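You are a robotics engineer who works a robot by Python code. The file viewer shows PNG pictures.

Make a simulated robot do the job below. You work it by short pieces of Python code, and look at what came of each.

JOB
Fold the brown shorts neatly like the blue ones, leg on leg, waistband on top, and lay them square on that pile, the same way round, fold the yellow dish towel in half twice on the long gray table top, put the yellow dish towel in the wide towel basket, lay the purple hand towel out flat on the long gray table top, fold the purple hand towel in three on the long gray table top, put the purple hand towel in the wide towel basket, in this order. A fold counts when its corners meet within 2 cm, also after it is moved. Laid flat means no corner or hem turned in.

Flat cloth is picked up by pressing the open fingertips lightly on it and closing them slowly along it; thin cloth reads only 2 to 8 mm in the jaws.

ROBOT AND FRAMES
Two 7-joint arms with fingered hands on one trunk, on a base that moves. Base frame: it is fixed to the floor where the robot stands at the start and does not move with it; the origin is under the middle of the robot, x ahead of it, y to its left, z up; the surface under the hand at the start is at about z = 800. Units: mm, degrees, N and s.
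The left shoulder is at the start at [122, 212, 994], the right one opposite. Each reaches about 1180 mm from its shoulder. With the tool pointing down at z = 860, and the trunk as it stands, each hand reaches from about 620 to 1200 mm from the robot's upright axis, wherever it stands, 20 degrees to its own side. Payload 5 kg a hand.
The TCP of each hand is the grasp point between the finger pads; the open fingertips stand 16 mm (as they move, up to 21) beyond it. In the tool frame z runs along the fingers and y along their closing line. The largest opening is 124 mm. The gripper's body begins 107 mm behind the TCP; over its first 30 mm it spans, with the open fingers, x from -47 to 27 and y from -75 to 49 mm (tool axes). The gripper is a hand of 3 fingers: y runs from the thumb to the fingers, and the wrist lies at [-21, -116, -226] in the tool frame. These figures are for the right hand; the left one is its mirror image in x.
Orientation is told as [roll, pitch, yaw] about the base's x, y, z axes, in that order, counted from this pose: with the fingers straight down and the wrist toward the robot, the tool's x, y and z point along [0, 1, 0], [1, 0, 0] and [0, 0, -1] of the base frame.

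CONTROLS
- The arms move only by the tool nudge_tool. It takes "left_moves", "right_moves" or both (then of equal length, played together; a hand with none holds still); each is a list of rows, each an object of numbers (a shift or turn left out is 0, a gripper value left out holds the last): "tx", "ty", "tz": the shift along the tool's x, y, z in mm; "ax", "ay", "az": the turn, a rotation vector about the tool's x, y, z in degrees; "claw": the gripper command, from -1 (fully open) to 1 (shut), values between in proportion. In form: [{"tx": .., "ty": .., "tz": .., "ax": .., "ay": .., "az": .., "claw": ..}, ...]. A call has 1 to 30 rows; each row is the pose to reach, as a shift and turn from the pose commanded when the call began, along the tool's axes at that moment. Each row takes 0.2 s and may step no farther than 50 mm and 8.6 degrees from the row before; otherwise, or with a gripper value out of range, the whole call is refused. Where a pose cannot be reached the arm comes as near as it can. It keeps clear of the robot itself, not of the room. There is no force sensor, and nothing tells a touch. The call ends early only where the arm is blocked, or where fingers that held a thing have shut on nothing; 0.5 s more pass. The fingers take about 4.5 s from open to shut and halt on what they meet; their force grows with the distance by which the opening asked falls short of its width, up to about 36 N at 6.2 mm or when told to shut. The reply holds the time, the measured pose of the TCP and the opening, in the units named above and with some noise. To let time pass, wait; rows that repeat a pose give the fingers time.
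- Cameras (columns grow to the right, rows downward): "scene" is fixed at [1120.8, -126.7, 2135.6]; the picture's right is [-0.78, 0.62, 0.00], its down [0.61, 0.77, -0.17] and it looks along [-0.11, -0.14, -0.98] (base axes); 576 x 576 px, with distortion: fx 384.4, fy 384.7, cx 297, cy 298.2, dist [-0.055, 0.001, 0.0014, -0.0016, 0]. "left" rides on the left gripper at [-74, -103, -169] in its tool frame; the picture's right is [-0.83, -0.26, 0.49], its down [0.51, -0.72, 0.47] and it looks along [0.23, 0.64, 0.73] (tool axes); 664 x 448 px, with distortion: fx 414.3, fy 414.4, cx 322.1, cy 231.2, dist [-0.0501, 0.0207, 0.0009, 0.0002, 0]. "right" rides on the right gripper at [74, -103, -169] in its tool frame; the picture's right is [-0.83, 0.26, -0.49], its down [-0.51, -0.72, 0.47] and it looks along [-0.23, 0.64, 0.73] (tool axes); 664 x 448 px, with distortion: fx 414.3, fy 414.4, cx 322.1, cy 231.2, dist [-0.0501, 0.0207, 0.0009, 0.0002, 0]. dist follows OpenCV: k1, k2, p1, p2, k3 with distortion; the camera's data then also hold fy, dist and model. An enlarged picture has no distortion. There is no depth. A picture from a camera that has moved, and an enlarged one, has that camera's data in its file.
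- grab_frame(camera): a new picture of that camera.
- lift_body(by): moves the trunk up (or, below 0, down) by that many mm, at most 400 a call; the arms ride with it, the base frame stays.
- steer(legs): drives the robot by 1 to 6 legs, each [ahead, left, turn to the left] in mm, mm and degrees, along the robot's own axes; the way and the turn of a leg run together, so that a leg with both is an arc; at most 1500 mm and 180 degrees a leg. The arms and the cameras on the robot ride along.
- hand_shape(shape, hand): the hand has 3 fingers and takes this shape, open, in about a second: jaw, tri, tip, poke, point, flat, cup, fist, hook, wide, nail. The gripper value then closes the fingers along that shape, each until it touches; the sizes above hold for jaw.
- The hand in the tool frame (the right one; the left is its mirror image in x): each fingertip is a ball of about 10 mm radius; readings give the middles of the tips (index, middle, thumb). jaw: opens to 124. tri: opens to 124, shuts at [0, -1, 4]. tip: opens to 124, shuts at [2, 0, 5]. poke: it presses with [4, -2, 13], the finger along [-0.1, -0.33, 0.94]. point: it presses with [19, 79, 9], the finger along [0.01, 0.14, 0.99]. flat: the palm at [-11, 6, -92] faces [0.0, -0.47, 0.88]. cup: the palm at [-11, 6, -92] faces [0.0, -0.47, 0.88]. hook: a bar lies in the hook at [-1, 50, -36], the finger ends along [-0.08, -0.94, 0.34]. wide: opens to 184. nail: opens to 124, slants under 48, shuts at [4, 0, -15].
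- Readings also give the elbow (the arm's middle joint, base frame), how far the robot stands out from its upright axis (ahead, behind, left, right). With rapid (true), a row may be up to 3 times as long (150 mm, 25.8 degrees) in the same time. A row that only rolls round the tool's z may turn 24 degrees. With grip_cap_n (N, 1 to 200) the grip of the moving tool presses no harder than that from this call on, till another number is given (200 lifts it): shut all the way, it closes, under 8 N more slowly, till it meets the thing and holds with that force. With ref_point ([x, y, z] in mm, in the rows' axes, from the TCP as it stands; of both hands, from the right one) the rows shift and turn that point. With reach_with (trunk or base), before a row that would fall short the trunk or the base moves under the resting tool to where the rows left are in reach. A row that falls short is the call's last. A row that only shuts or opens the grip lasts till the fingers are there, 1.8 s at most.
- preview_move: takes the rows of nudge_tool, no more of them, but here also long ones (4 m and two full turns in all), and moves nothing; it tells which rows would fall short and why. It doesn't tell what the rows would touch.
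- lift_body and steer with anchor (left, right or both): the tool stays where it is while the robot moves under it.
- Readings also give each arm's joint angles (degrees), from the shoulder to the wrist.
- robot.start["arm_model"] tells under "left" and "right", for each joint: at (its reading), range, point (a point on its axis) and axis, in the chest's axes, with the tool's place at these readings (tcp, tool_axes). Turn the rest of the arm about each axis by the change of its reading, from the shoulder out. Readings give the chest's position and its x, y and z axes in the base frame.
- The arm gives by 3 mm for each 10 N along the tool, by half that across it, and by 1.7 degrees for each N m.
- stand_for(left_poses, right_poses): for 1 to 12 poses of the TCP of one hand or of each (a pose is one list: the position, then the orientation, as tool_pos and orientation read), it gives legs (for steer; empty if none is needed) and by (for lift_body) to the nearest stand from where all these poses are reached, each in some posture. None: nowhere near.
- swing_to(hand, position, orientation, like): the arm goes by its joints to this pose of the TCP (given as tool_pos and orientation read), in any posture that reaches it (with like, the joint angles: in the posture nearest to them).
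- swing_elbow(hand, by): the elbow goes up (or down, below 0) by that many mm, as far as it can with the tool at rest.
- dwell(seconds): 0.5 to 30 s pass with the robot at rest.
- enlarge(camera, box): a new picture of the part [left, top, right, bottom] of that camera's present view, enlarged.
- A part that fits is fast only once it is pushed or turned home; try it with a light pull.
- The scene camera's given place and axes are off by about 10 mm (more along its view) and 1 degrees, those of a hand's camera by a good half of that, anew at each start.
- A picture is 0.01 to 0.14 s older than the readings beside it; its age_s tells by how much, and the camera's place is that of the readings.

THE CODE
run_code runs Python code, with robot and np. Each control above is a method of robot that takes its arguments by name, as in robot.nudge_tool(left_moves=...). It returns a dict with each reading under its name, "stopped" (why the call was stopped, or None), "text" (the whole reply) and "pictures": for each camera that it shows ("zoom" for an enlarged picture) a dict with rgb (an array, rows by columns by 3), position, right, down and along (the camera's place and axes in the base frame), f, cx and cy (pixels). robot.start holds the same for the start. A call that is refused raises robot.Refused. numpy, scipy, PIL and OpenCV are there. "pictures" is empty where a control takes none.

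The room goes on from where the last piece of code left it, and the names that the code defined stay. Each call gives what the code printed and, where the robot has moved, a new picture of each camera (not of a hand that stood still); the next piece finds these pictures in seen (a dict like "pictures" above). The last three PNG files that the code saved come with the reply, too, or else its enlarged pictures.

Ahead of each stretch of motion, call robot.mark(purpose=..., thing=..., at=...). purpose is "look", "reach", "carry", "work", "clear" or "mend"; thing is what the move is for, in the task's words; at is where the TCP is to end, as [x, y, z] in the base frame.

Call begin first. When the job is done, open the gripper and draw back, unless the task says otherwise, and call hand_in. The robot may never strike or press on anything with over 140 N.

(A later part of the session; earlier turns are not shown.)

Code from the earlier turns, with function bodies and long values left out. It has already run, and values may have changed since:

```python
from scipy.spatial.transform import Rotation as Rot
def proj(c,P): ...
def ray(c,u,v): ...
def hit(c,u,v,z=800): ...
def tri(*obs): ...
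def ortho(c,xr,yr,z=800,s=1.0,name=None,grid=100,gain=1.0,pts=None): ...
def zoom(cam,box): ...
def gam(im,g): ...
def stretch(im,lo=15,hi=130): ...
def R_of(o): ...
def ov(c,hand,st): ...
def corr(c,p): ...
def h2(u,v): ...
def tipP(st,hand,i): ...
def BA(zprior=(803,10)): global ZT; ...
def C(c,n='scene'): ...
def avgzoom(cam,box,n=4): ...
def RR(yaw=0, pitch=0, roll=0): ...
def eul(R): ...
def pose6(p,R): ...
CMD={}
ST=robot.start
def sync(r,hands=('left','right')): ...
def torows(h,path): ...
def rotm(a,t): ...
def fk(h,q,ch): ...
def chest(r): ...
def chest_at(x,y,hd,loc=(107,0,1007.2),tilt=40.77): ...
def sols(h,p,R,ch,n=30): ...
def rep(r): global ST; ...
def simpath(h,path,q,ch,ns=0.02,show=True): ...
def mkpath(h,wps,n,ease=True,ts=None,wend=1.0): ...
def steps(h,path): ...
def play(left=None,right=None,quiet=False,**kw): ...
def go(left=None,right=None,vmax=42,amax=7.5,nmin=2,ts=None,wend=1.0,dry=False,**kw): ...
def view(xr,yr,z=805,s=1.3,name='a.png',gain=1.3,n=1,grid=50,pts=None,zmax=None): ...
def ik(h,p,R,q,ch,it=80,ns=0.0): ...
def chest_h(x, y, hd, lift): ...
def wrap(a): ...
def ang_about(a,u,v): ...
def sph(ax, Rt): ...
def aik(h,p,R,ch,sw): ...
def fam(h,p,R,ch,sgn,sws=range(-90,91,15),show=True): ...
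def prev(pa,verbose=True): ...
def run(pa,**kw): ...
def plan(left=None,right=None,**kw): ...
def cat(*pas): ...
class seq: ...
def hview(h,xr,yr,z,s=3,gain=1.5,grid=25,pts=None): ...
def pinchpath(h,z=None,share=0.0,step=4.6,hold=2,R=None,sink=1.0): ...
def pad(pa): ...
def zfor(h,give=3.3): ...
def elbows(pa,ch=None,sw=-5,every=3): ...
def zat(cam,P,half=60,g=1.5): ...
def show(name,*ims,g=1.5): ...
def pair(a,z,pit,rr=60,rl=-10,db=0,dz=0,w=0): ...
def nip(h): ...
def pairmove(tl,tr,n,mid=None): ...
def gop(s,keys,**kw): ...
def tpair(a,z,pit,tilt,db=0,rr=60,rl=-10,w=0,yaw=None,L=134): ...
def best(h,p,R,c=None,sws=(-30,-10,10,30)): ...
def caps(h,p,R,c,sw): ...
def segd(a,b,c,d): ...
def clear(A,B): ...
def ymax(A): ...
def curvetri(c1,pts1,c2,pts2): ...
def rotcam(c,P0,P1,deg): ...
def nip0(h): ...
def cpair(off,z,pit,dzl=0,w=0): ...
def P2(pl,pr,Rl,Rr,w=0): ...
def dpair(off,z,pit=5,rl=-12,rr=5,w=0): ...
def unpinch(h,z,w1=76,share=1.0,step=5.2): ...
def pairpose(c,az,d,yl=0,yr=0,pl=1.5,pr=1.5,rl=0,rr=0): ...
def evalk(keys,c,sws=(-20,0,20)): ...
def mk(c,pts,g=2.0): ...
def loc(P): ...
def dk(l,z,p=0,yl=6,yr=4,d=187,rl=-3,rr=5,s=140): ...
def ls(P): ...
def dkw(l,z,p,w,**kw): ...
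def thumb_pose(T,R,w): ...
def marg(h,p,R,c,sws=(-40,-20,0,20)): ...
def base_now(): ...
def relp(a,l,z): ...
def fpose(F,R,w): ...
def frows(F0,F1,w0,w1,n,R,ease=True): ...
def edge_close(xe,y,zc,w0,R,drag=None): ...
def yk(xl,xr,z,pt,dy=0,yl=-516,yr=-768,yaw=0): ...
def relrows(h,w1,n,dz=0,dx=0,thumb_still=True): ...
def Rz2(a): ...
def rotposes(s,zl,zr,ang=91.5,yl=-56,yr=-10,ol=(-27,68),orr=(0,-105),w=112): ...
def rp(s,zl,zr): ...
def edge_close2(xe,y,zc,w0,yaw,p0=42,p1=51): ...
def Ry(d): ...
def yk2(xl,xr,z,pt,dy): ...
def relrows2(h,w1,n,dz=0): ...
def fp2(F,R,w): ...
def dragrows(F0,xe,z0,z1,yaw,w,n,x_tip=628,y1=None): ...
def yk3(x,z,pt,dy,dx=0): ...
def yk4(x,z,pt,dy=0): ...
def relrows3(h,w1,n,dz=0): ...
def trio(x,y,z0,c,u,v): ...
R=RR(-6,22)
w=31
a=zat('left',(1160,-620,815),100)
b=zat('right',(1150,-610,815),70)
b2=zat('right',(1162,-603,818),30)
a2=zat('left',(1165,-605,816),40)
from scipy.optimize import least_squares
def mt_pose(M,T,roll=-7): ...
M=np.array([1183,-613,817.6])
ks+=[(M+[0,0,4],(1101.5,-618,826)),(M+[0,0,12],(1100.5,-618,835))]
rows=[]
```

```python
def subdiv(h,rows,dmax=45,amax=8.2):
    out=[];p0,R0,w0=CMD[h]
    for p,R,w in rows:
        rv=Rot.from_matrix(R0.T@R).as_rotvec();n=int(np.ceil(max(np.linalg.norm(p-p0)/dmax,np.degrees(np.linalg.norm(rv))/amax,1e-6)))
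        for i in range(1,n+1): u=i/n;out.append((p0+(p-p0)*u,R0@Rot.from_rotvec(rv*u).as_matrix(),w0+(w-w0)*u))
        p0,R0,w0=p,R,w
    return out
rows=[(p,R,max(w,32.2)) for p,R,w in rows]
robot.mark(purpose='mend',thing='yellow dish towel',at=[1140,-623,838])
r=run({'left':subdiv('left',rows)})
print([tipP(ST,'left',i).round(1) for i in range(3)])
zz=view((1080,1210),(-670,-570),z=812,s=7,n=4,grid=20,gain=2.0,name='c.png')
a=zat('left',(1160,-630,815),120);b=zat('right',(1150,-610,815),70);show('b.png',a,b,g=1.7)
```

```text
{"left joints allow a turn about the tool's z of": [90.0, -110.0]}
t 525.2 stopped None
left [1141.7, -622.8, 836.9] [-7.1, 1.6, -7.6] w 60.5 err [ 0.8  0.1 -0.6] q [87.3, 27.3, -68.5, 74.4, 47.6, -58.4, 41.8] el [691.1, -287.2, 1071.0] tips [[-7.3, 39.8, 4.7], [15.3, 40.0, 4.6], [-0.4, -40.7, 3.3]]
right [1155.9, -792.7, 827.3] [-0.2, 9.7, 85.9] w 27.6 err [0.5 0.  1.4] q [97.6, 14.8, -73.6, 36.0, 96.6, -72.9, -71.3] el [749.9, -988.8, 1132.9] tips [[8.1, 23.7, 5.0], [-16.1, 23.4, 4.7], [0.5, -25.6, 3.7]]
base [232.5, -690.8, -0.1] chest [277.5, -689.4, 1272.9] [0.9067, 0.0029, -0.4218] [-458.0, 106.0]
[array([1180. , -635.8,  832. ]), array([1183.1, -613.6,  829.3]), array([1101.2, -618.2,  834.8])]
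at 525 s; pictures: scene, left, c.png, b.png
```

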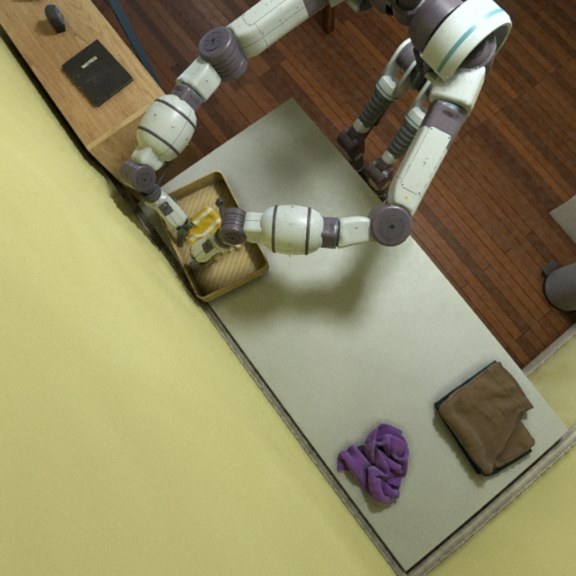

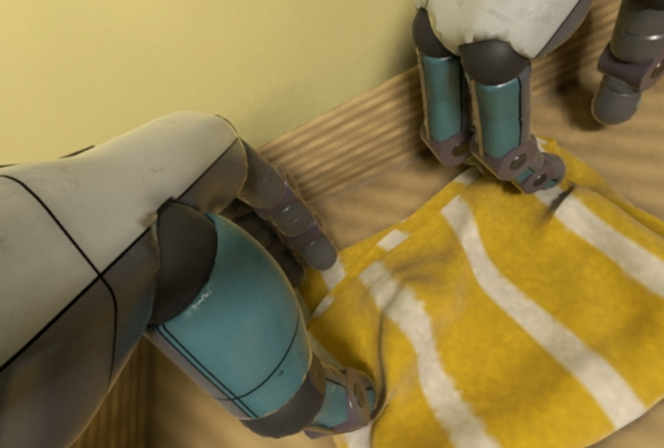

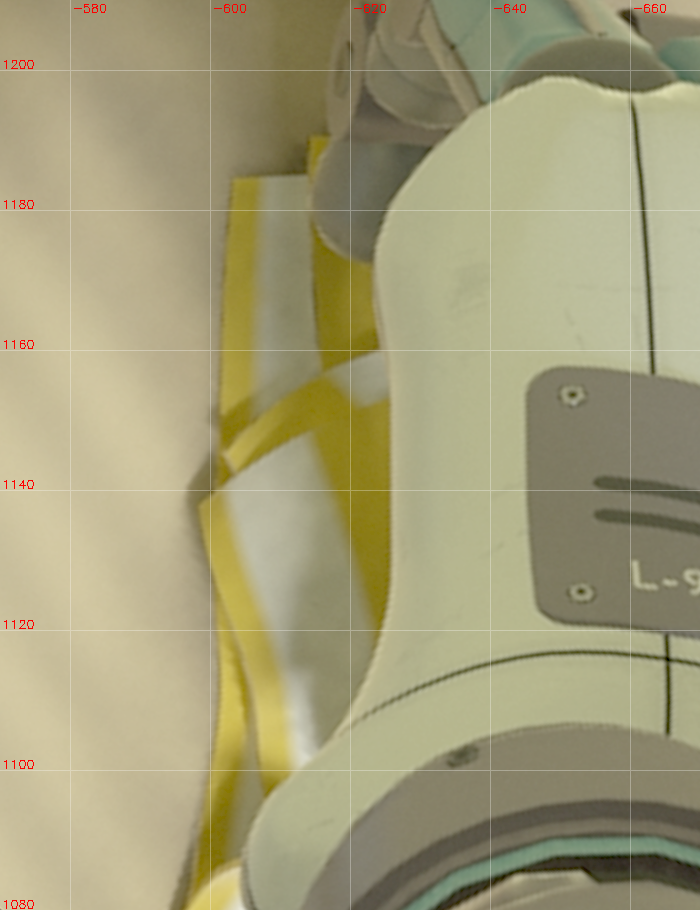

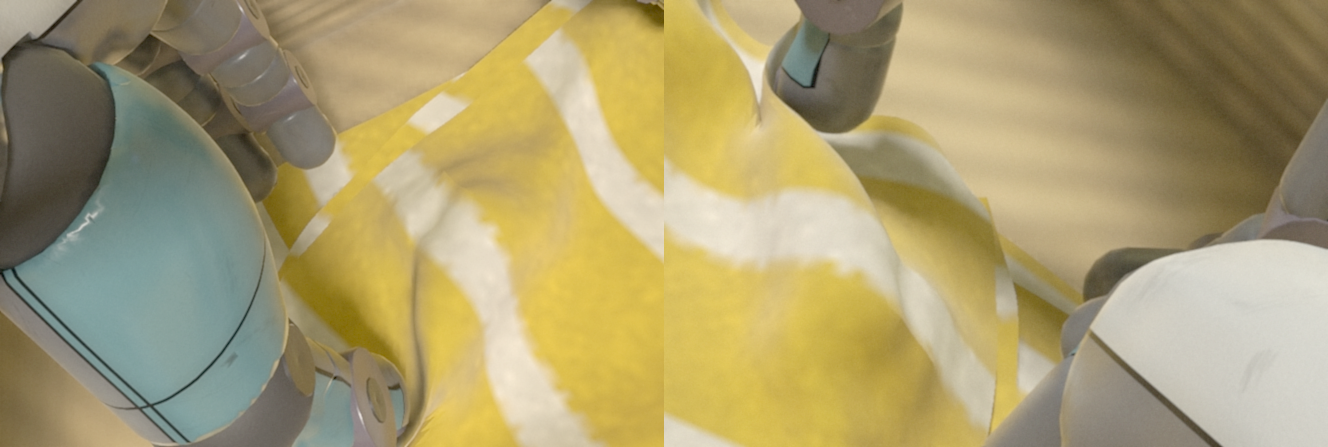

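```python
zz=view((1120,1165),(-630,-585),z=812,s=18,n=10,grid=20,gain=2.0,name='c.png')
b2=zat('right',(1142,-600,818),30);a2=zat('left',(1145,-608,816),40);show('b.png',a2,b2,g=1.8)
```

```text
at 525 s; pictures: c.png, b.png
```

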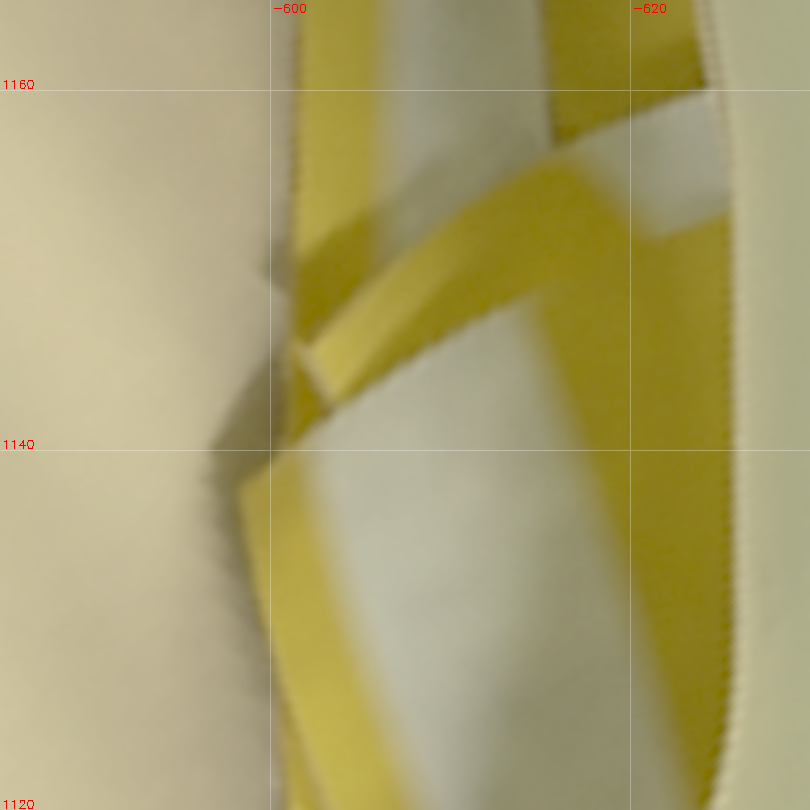

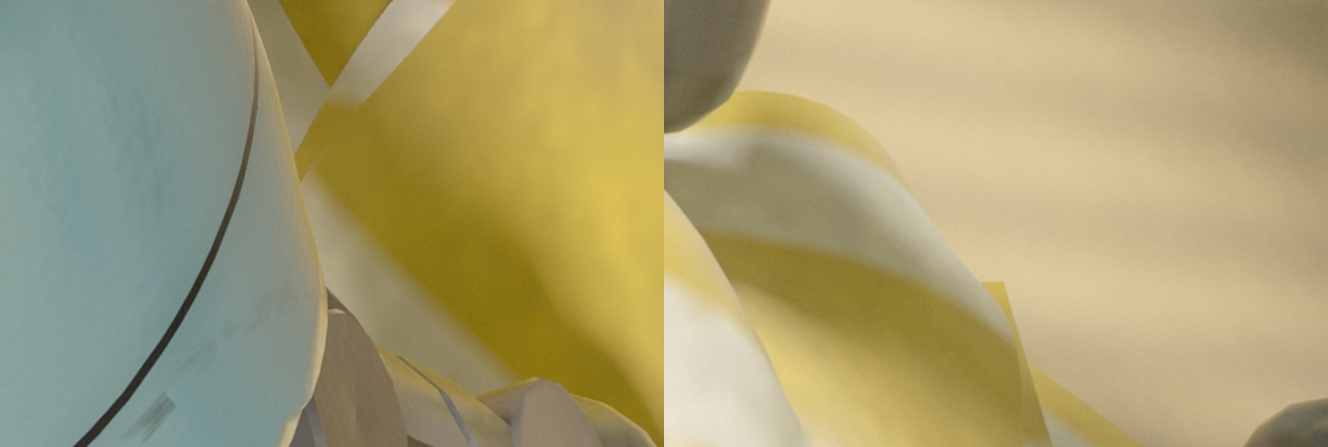

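```python
M=np.array([1186.3,-613.5,817.6]);T0=np.array([1132,-609.5,821.8])
rows=[mt_pose(M+[-2,0,17],(1110,-616,842))[0],mt_pose(M+[-1,0,17],(1121,-612,843))[0],mt_pose(M+[0,0,14],(1130,-610,838))[0],mt_pose(M+[0,0,7],T0+[-0.5,0,8])[0],mt_pose(M+[0,0,2],T0+[-1,0,2.5])[0],mt_pose(M,T0+[-1.5,0,0])[0]]
ps,s=mt_pose(M,T0);print(s);R=ps[1]
d=R[:,1].copy();d[2]=0;d/=np.linalg.norm(d)
for k in (4,9,14,19,24):
    T=T0+d*k*np.array([1,0.75,1]);ps,s=mt_pose(M,T);rows.append(ps);print(s.round(1),T.round(1))
yw,pp,w=s
for dx,dz,dp,dw in ((4,0.6,7,1.5),(8,1.0,14,3),(12,1.2,20,4.5),(15,1.4,24,6),(16,2.6,25,8)):
    rows.append(thumb_pose(T+[dx,0,dz],RR(yw+dx*0.7,pp+dp,-7+dx*0.4),w+dw))
robot.mark(purpose='mend',thing='yellow dish towel',at=[1182,-620,834])
r=run({'left':subdiv('left',rows)})
print([tipP(ST,'left',i).round(1) for i in range(3)])
zz=view((1020,1220),(-680,-570),z=812,s=5,n=3,grid=20,gain=2.0,name='c.png')
a=zat('left',(1165,-640,815),150);b=zat('right',(1170,-620,815),70);show('b.png',a,b,g=1.7)
```

```text
[-20.98  -0.95  31.19]
[-21.4  -1.   27.2] [1135.7 -610.6  821.8]
[-22.   -1.1  22.2] [1140.4 -611.9  821.8]
[-22.7  -1.3  17.2] [1145.1 -613.3  821.8]
[-23.7  -1.5  12.1] [1149.7 -614.6  821.8]
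[-25.   -1.8   7. ] [1154.4 -615.9  821.8]
{"left joints allow a turn about the tool's z of": [30.0, -160.0]}
t 528.9 stopped None
left [1185.3, -619.7, 835.1] [-0.5, -23.0, -13.8] w 14.2 err [ 0.2 -0.2  0.4] q [77.0, 27.8, -61.1, 78.2, 18.4, -40.3, 45.4] el [650.9, -280.9, 1009.0] tips [[-7.8, 17.1, 4.7], [14.8, 16.8, 5.6], [0.0, -18.5, 4.1]]
right [1155.5, -792.6, 827.2] [-0.1, 9.7, 86.0] w 28.6 err [0.1 0.1 1.3] q [97.5, 14.7, -73.6, 35.9, 96.6, -72.9, -71.5] el [750.1, -987.9, 1133.1] tips [[8.1, 23.7, 5.0], [-16.1, 23.4, 4.7], [0.5, -25.6, 3.7]]
base [232.5, -690.8, -0.1] chest [277.2, -689.4, 1273.4] [0.9071, 0.0029, -0.4209] [-458.0, 106.0]
[array([1200.5, -631.5,  837.5]), array([1206. , -609.6,  836.4]), array([1170.3, -616.1,  824.1])]
at 529 s; pictures: scene, left, c.png, b.png
```

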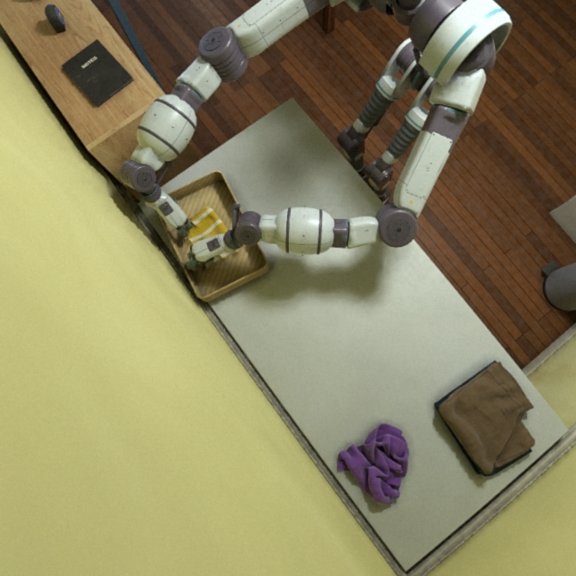

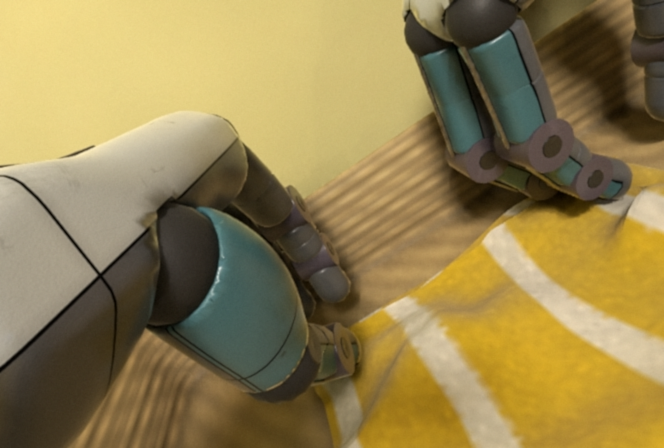

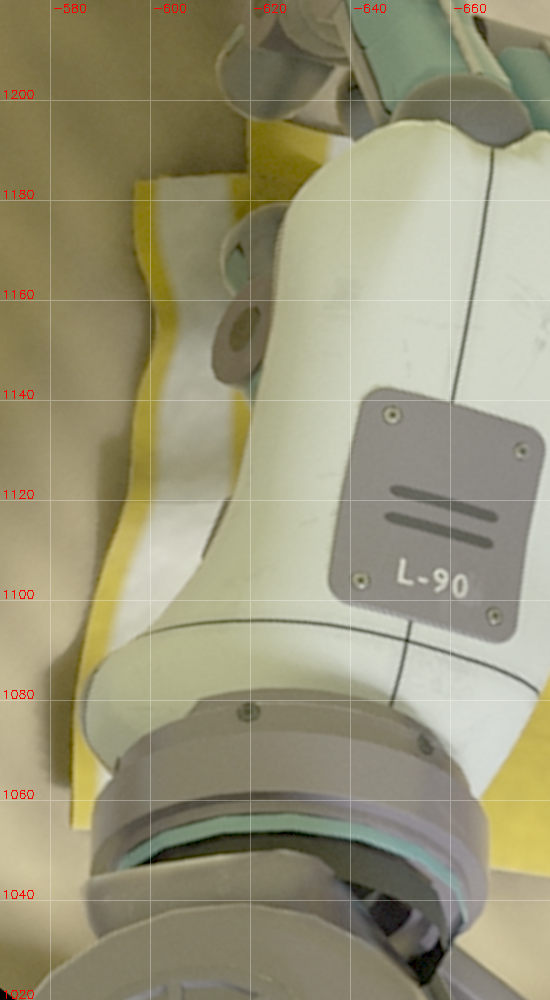

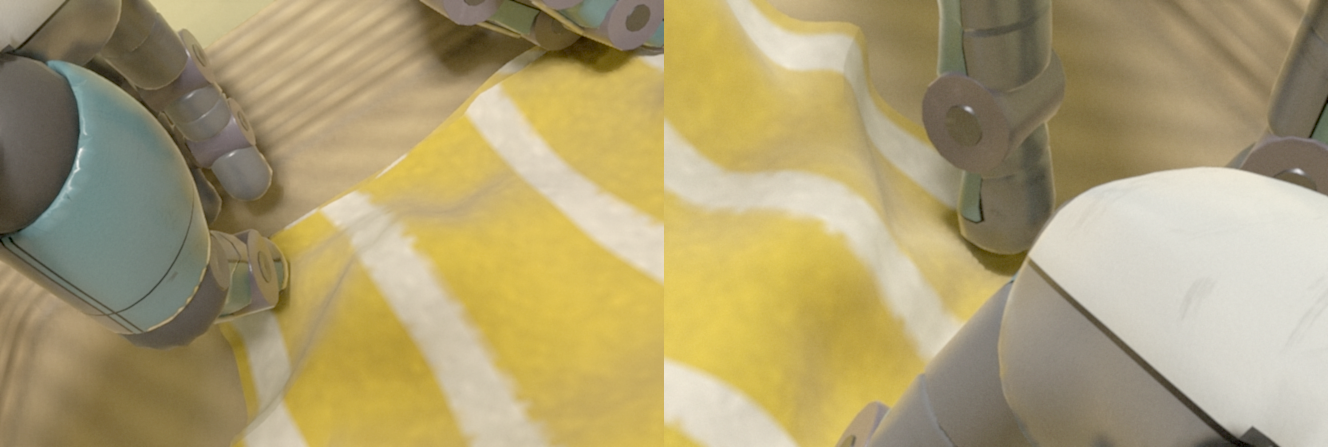

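```python
zz=view((1140,1210),(-650,-585),z=812,s=13,n=10,grid=20,gain=2.0,name='c.png')
zz=view((1000,1220),(-820,-560),z=812,s=3.6,n=2,grid=20,gain=1.8)
a2=zat('left',(1185,-650,814),70);b2=zat('right',(1190,-680,814),70);show('b.png',a2,b2,g=1.8)
```

```text
at 529 s; pictures: c.png, a.png, b.png
```

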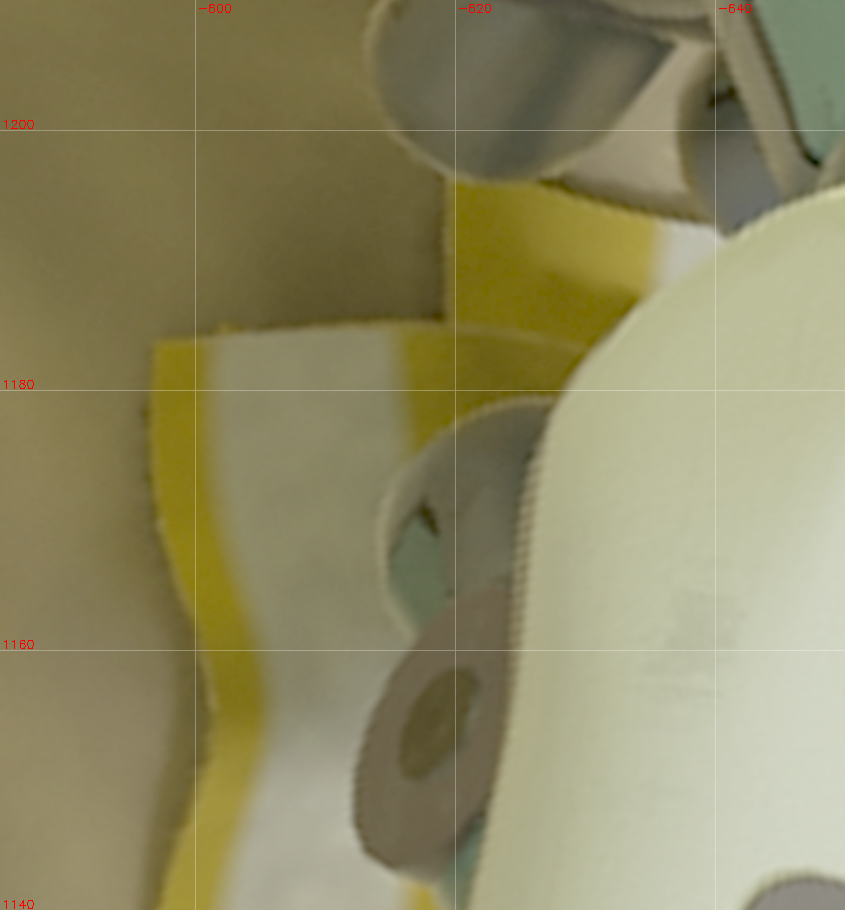

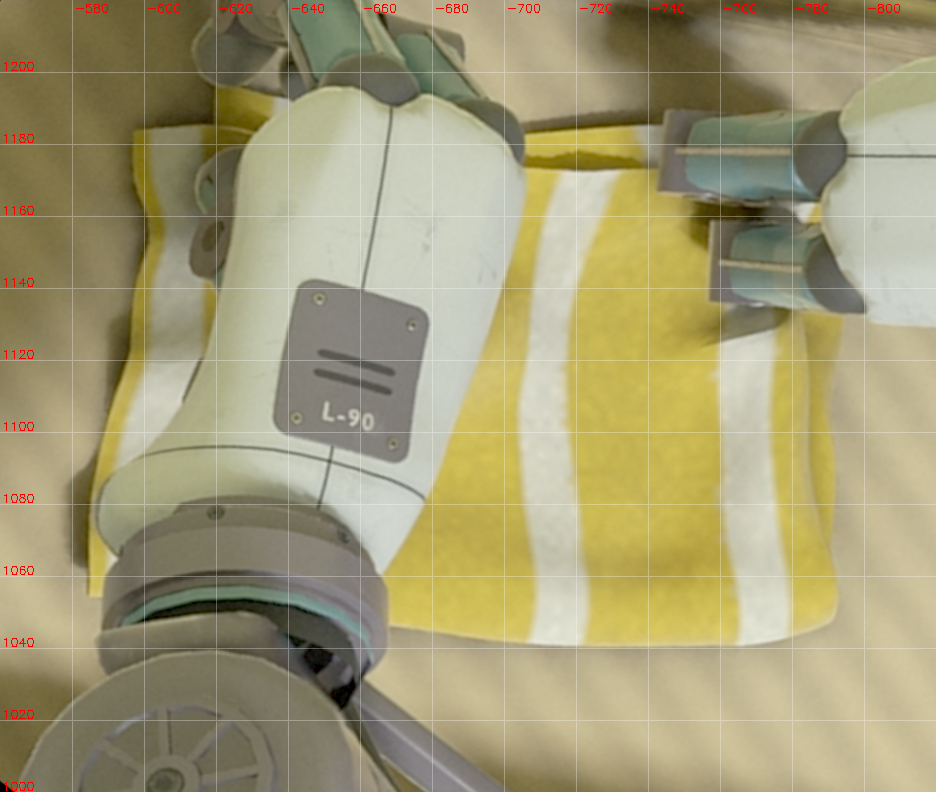

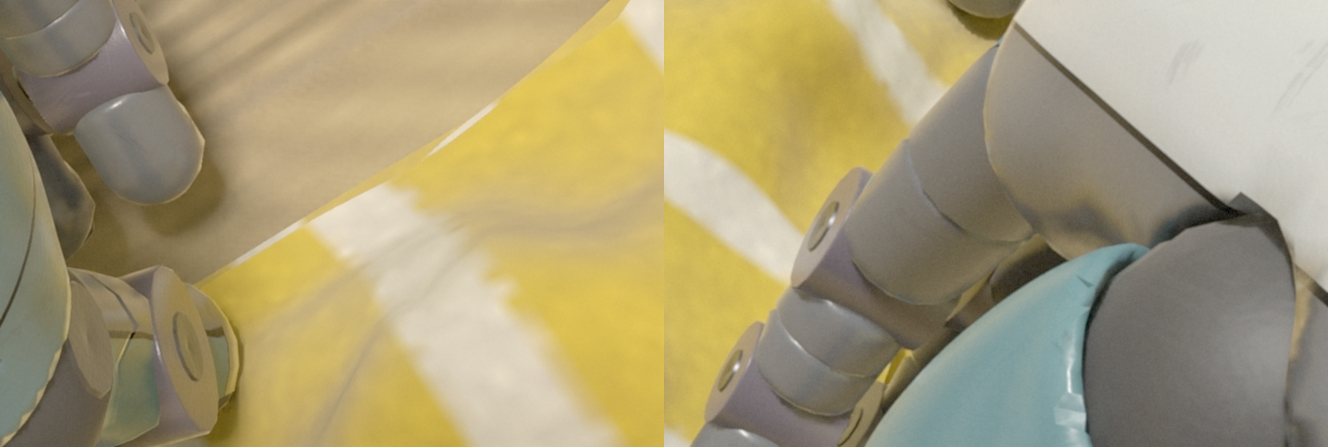

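```python
robot.mark(purpose='mend',thing='yellow dish towel',at=[1203,-622,840])
ks=[((1171,-616,829),RR(-11,26),14),((1177,-617,835),RR(-8,31),9),((1186,-619,835),RR(-5,36),4),((1193,-621,830),RR(-3,38),0),((1194.5,-621.5,826),RR(-3,38),0)]
r=run({'left':subdiv('left',[thumb_pose(T,R,w) for T,R,w in ks])})
print([tipP(ST,'left',i).round(1) for i in range(3)])
zz=view((1140,1260),(-680,-580),z=812,s=8,n=6,grid=20,gain=2.0,name='c.png')
a2=zat('left',(1185,-680,814),170);b2=zat('right',(1175,-620,814),70);show('b.png',a2,b2,g=1.8)
```

```text
{"left joints allow a turn about the tool's z of": [330.0, -170.0]}
t 530.5 stopped None
left [1201.2, -621.7, 834.3] [-0.1, -37.9, -2.8] w 0.0 err [ 0.6  0.1 -0.9] q [66.6, 21.3, -51.0, 78.2, -18.2, -40.5, 65.7] el [614.8, -329.0, 940.0] tips [[-7.5, 7.3, 4.1], [14.8, 4.9, 5.3], [0.1, -10.6, 4.5]]
right [1155.8, -792.4, 827.3] [-0.1, 9.7, 86.0] w 26.9 err [0.4 0.3 1.4] q [97.4, 14.7, -73.6, 35.8, 96.6, -72.9, -71.5] el [750.0, -988.1, 1133.8] tips [[9.4, 23.8, 5.0], [-16.1, 23.4, 4.7], [0.5, -25.6, 3.7]]
base [232.5, -690.7, -0.1] chest [277.1, -689.4, 1274.0] [0.9074, 0.0028, -0.4202] [-458.0, 106.0]
[array([1209.1, -629.6,  835.6]), array([1209.1, -607.3,  833.1]), array([1195.6, -621.3,  824.2])]
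at 530 s; pictures: scene, left, c.png, b.png
```

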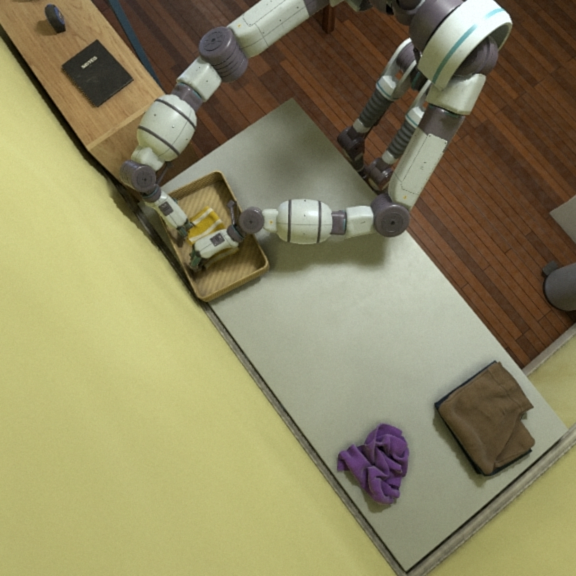

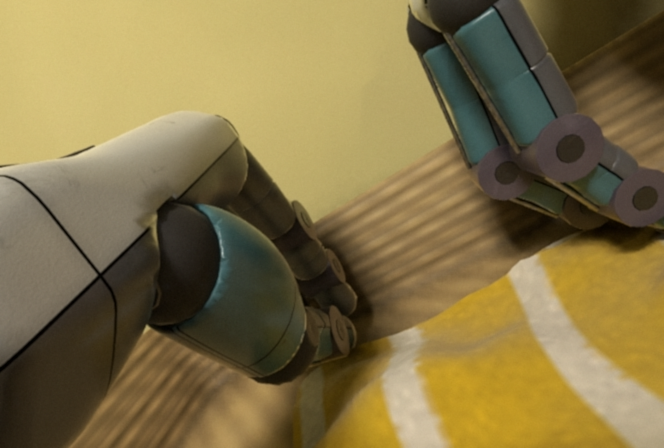

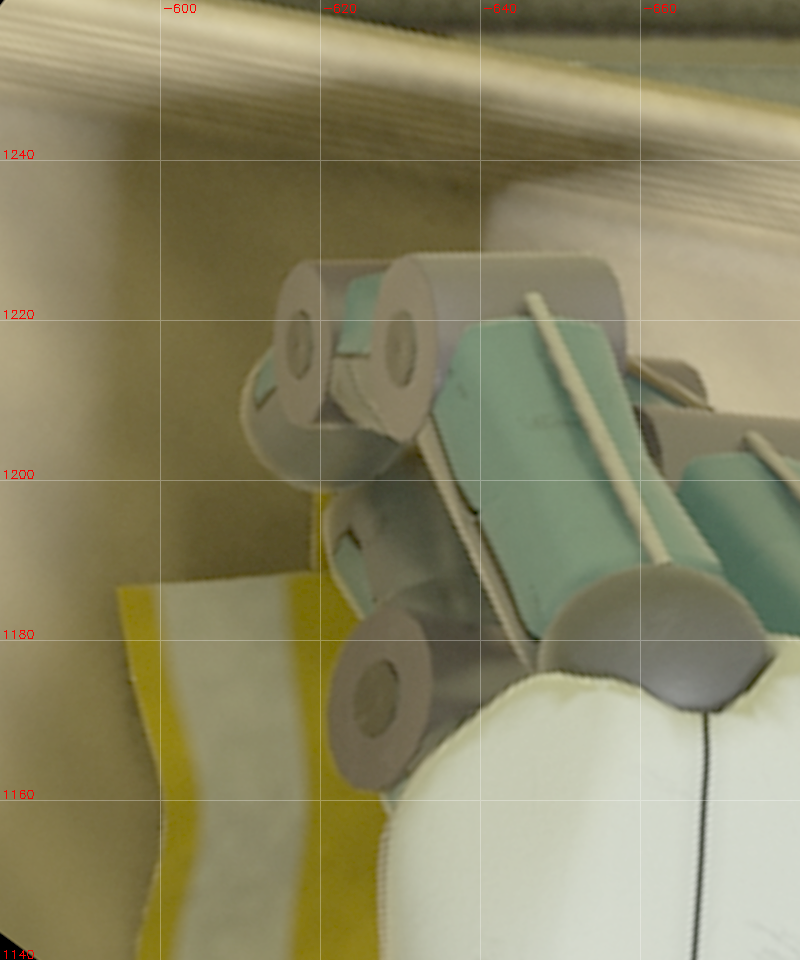

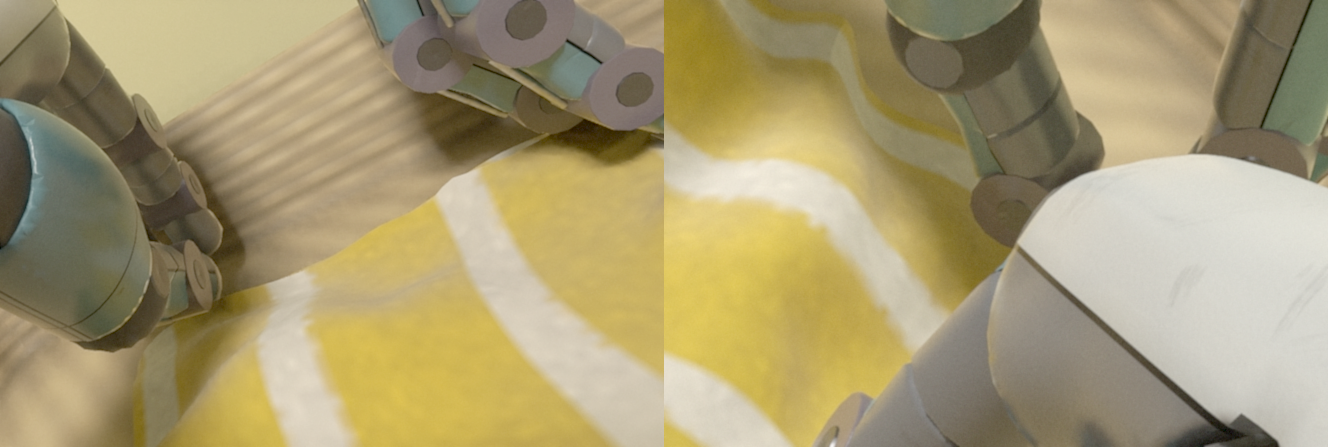

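```python
robot.mark(purpose='mend',thing='yellow dish towel',at=[1198,-600,827])
R=RR(-3,36)
ks=[(1195.7,-621.5,821.5),(1195.7,-621.5,817.8),(1195.5,-620,817.3),(1194.5,-616,817.3),(1193.5,-611,817.3),(1192.5,-606,817.3),(1191.5,-601,817.3),(1191,-599,817.3)]
pr,Rr,wr=CMD['right']
dy=[0,0,-1,-3,-6,-9,-12,-13]
r=run({'left':[thumb_pose(T,R,0) for T in ks],'right':[(pr+[-0.2*abs(d),d,0],Rr,wr+0.0) for d in dy]})
print([tipP(ST,'left',i).round(1) for i in range(3)],[tipP(ST,'right',i).round(1) for i in range(3)])
zz=view((1140,1220),(-650,-560),z=812,s=9,n=4,grid=20,gain=2.0,name='c.png')
zz=view((1000,1240),(-850,-550),z=812,s=3.3,n=1,grid=20,gain=1.8)
b2=zat('right',(1140,-790,814),120);show('b.png',b2,g=1.8)
```

```text
{"left joints allow a turn about the tool's z of": [330.0, -170.0], "right joints allow a turn about the tool's z of": [180.0, -10.0]}
t 532.5 stopped None
left [1197.6, -599.5, 825.7] [-0.1, -36.2, -2.8] w 0.0 err [ 0.2 -0.2 -0.6] q [66.3, 23.2, -50.8, 78.6, -14.9, -40.0, 63.9] el [610.1, -314.1, 943.0] tips [[-8.5, 4.9, 5.5], [11.5, 0.3, 4.0], [-0.6, -4.7, 2.5]]
right [1153.1, -804.9, 827.2] [-0.2, 9.6, 86.0] w 27.7 err [0.3 0.8 1.3] q [97.0, 16.2, -73.2, 37.4, 96.5, -73.1, -71.5] el [746.9, -1000.2, 1132.0] tips [[8.0, 24.1, 4.8], [-15.7, 23.0, 5.4], [0.5, -25.6, 3.7]]
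base [232.5, -690.7, -0.1] chest [276.9, -689.3, 1274.0] [0.9075, 0.0028, -0.4201] [-458.0, 106.0]
[array([1204.4, -608.4,  824.2]), array([1200.8, -588.1,  822.6]), array([1195.3, -600. ,  820.9])] [array([1146.7, -781.4,  818.4]), array([1170.3, -784.3,  818.1]), array([1150.8, -830.7,  827.8])]
at 535 s; pictures: scene, right, left, c.png, a.png, b.png
```

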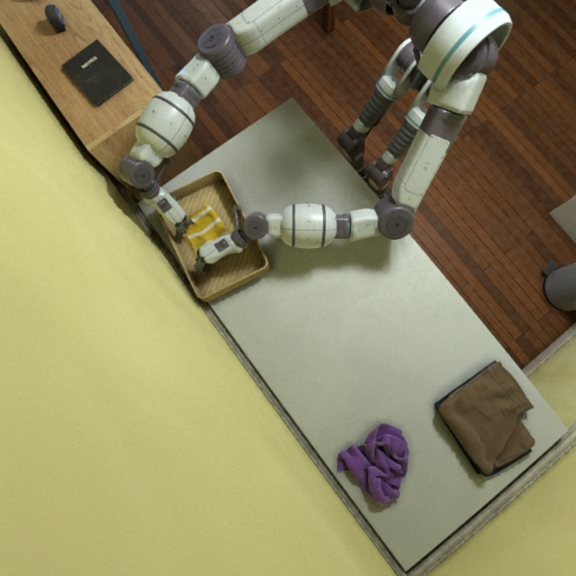

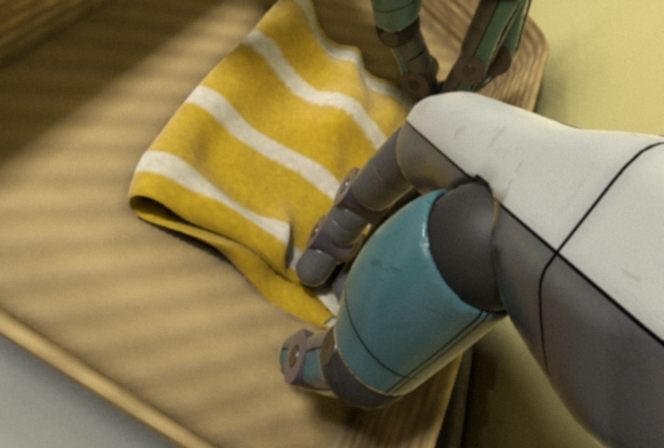

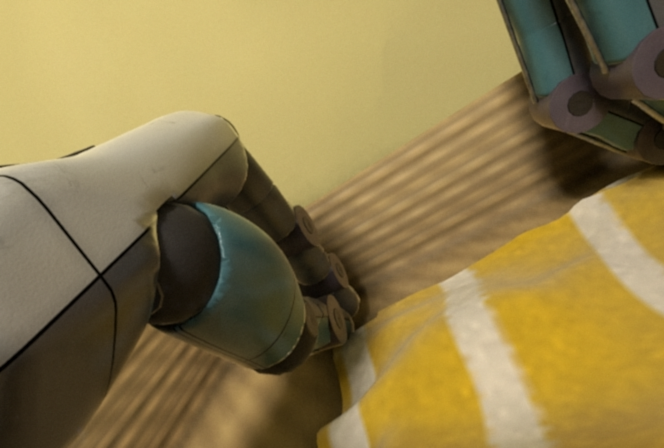

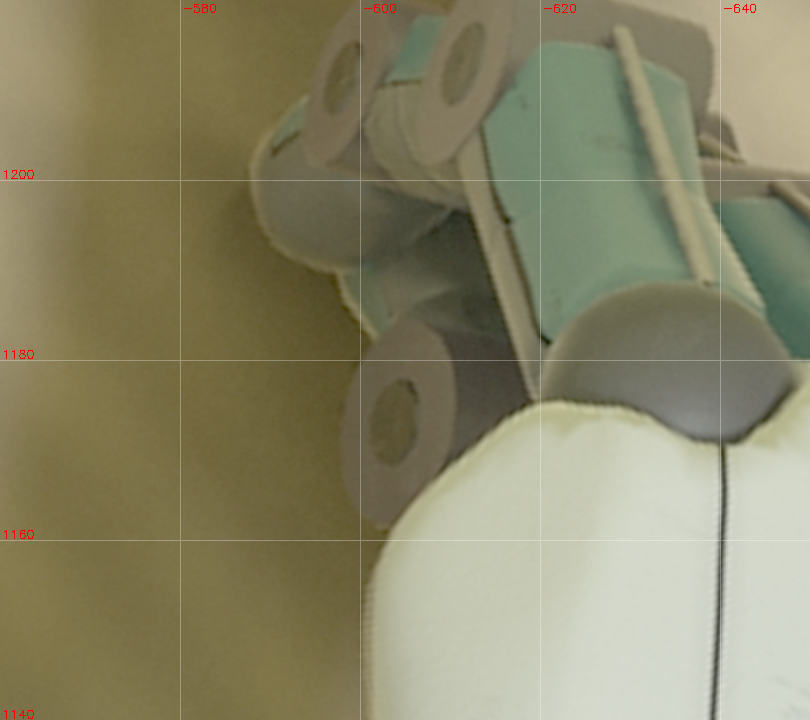

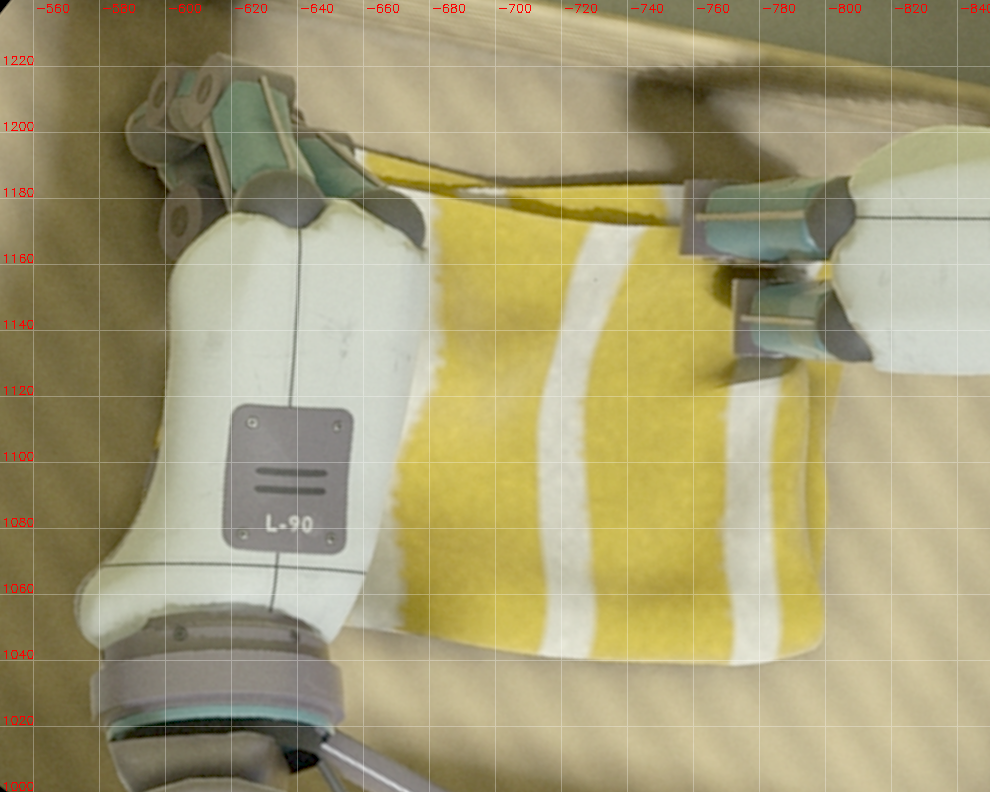

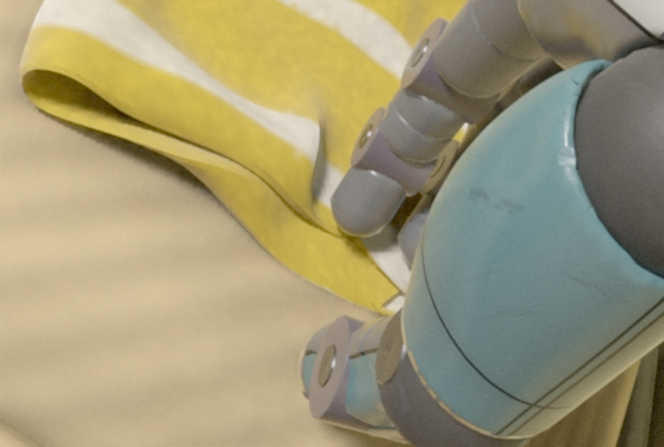

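```python
robot.mark(purpose='mend',thing='yellow dish towel',at=[1170,-560,870])
ks=[((1191,-599,823),RR(-3,35),3),((1189,-597,834),RR(-3,31),8),((1182,-588,847),RR(-3,25),13),((1172,-572,858),RR(-3,19),18),((1162,-556,864),RR(-3,14),22),((1158,-549,865),RR(-3,12),24)]
r=run({'left':subdiv('left',[thumb_pose(T,R,w) for T,R,w in ks])})
zz=view((1140,1220),(-670,-580),z=812,s=9,n=4,grid=20,gain=2.0,name='c.png')
zz=view((1000,1240),(-850,-550),z=812,s=3.3,n=1,grid=20,gain=1.8)
a2=zat('left',(1185,-625,814),80);b2=zat('right',(1185,-625,814),60);show('b.png',a2,b2,g=1.8)
```

```text
{"left joints allow a turn about the tool's z of": [110.0, -130.0]}
t 537.8 stopped None
left [1179.2, -550.3, 872.6] [0.2, -12.1, -2.8] w 24.1 err [-0.1 -0.2 -0.5] q [79.6, 29.2, -56.1, 79.6, 25.8, -58.6, 43.2] el [659.0, -269.0, 1031.8] tips [[-8.8, 21.9, 5.3], [15.4, 21.9, 4.9], [-0.2, -22.7, 2.9]]
right [1153.3, -805.3, 827.5] [-0.1, 9.7, 86.0] w 27.1 err [0.5 0.4 1.6] q [97.1, 16.1, -73.2, 37.2, 96.5, -73.2, -71.5] el [746.9, -1000.2, 1132.0] tips [[8.0, 23.7, 5.0], [-16.0, 23.9, 4.7], [0.5, -25.6, 3.7]]
base [232.5, -690.8, -0.1] chest [276.9, -689.4, 1273.8] [0.9074, 0.0028, -0.4204] [-458.0, 106.0]
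at 538 s; pictures: scene, left, c.png, a.png, b.png
```

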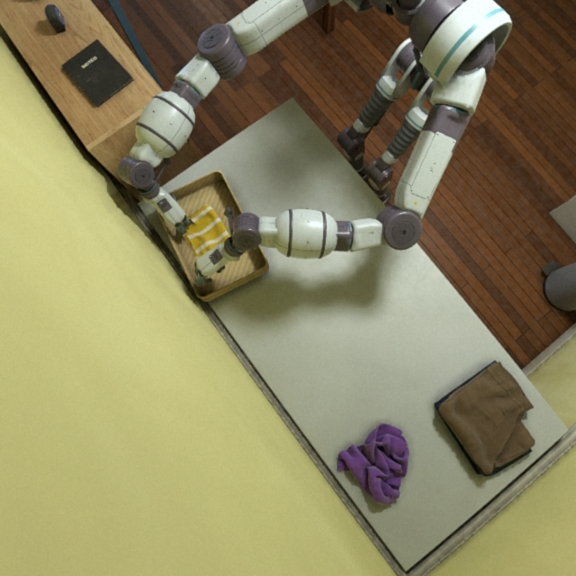

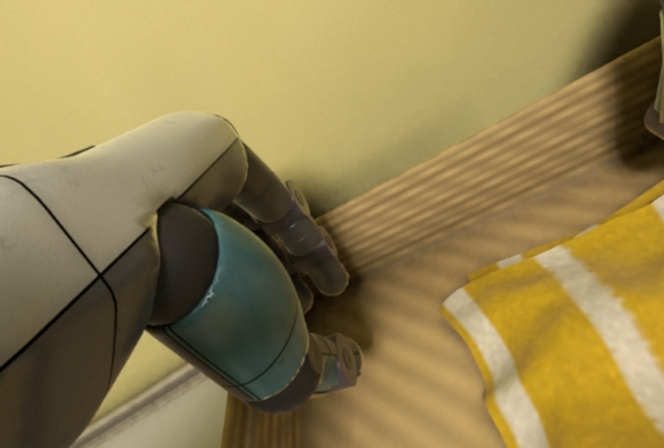

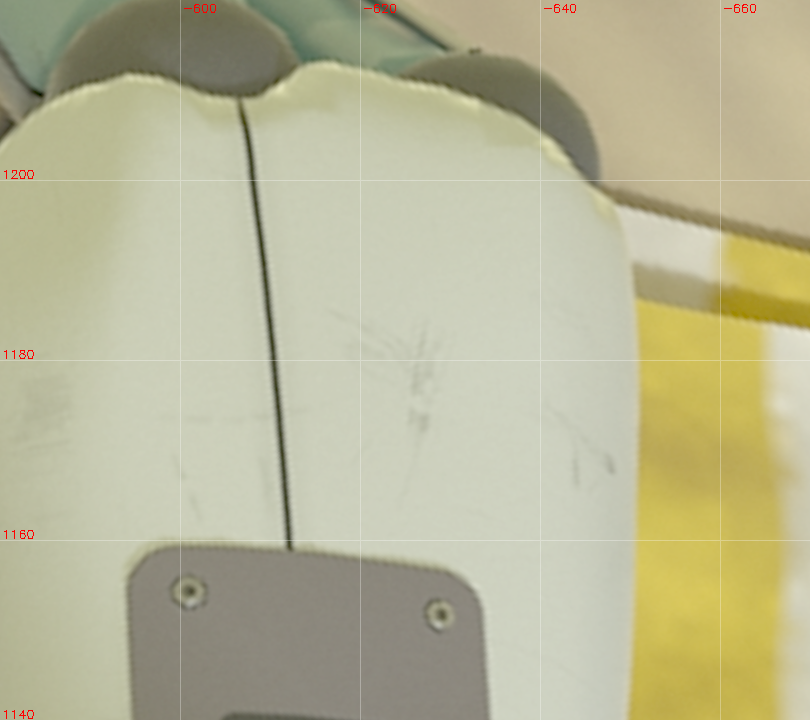

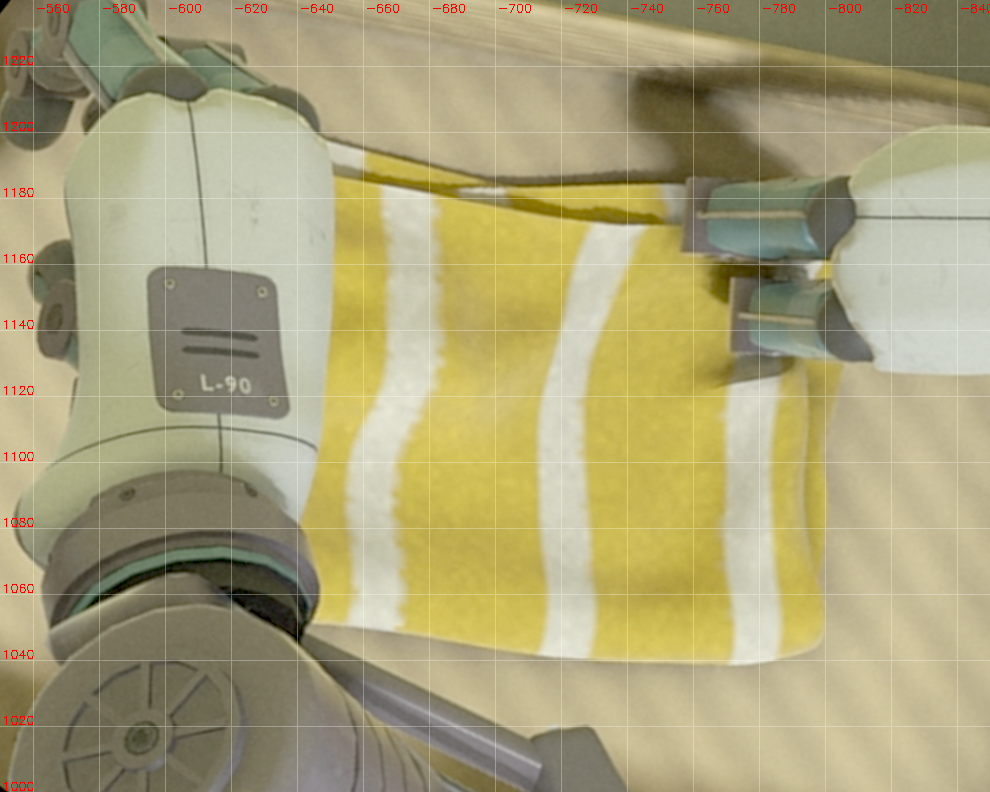

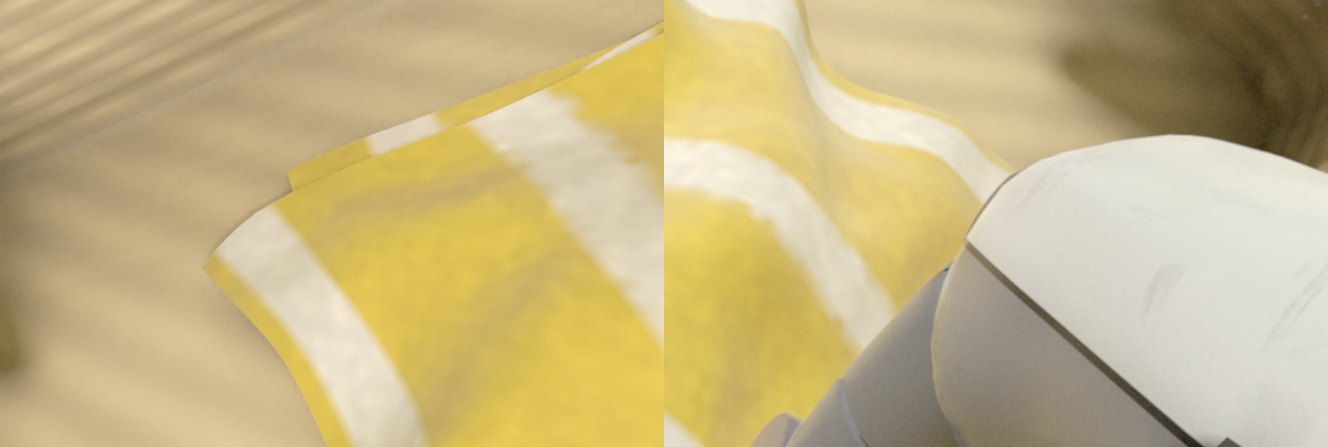

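```python
robot.mark(purpose='mend',thing='yellow dish towel',at=[1206,-635,828])
R=RR(-4,35);w=13
ks=[((1168,-570,860),RR(-3,19),20),((1182,-598,851),RR(-3,26),16),((1193,-623,840),RR(-4,32),w),((1197,-633,829),R,w),((1197.3,-634,821),R,w),((1197.3,-634,816.5),R,w),((1197.3,-634,815.5),R,w)]
L=subdiv('left',[thumb_pose(T,R_,w_) for T,R_,w_ in ks]);n=len(L)
pr,Rr,wr=CMD['right']
Rw=[(pr,Rr,wr)]*(n-1)+[(pr+[0,0,0.5],Rr,wr)]+[(pr+[0,d,0.5],Rr,wr) for d in (-2,-6,-10,-14,-16)]
L+=[L[-1]]*5
r=run({'left':L,'right':Rw})
print([tipP(ST,'left',i).round(1) for i in range(3)],[tipP(ST,'right',i).round(1) for i in range(3)])
zz=view((1140,1260),(-680,-580),z=812,s=8,n=3,grid=20,gain=2.0,name='c.png')
a2=zat('left',(1185,-660,814),150);b2=zat('right',(1140,-800,814),120);show('b.png',a2,b2,g=1.8)
```

```text
{"left joints allow a turn about the tool's z of": [340.0, -160.0], "right joints allow a turn about the tool's z of": [180.0, -10.0]}
t 540.7 stopped None
left [1208.8, -635.7, 831.1] [-0.4, -35.1, -3.9] w 13.3 err [-0.4 -0.9  3. ] q [69.6, 20.8, -53.8, 75.6, -12.6, -40.5, 63.8] el [631.8, -334.0, 954.9] tips [[-9.1, 16.0, 5.3], [16.4, 14.2, 4.1], [1.0, -14.7, 3.0]]
right [1152.5, -820.1, 828.1] [-0.2, 9.6, 86.0] w 27.6 err [-0.3  1.6  1.7] q [96.9, 17.2, -72.6, 37.4, 96.5, -73.7, -72.5] el [744.9, -1008.1, 1130.9] tips [[9.5, 23.5, 4.4], [-14.8, 24.0, 4.3], [0.5, -25.6, 3.7]]
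base [232.5, -690.8, -0.1] chest [276.4, -689.4, 1273.7] [0.9076, 0.0027, -0.4198] [-458.0, 106.0]
[array([1224.2, -645.9,  836. ]), array([1223.9, -620.3,  835.8]), array([1198.6, -634. ,  820.2])] [array([1144.6, -797.1,  819.8]), array([1168.9, -798.2,  819.9]), array([1150.2, -845.9,  828.7])]
at 541 s; pictures: scene, right, left, c.png, b.png
```

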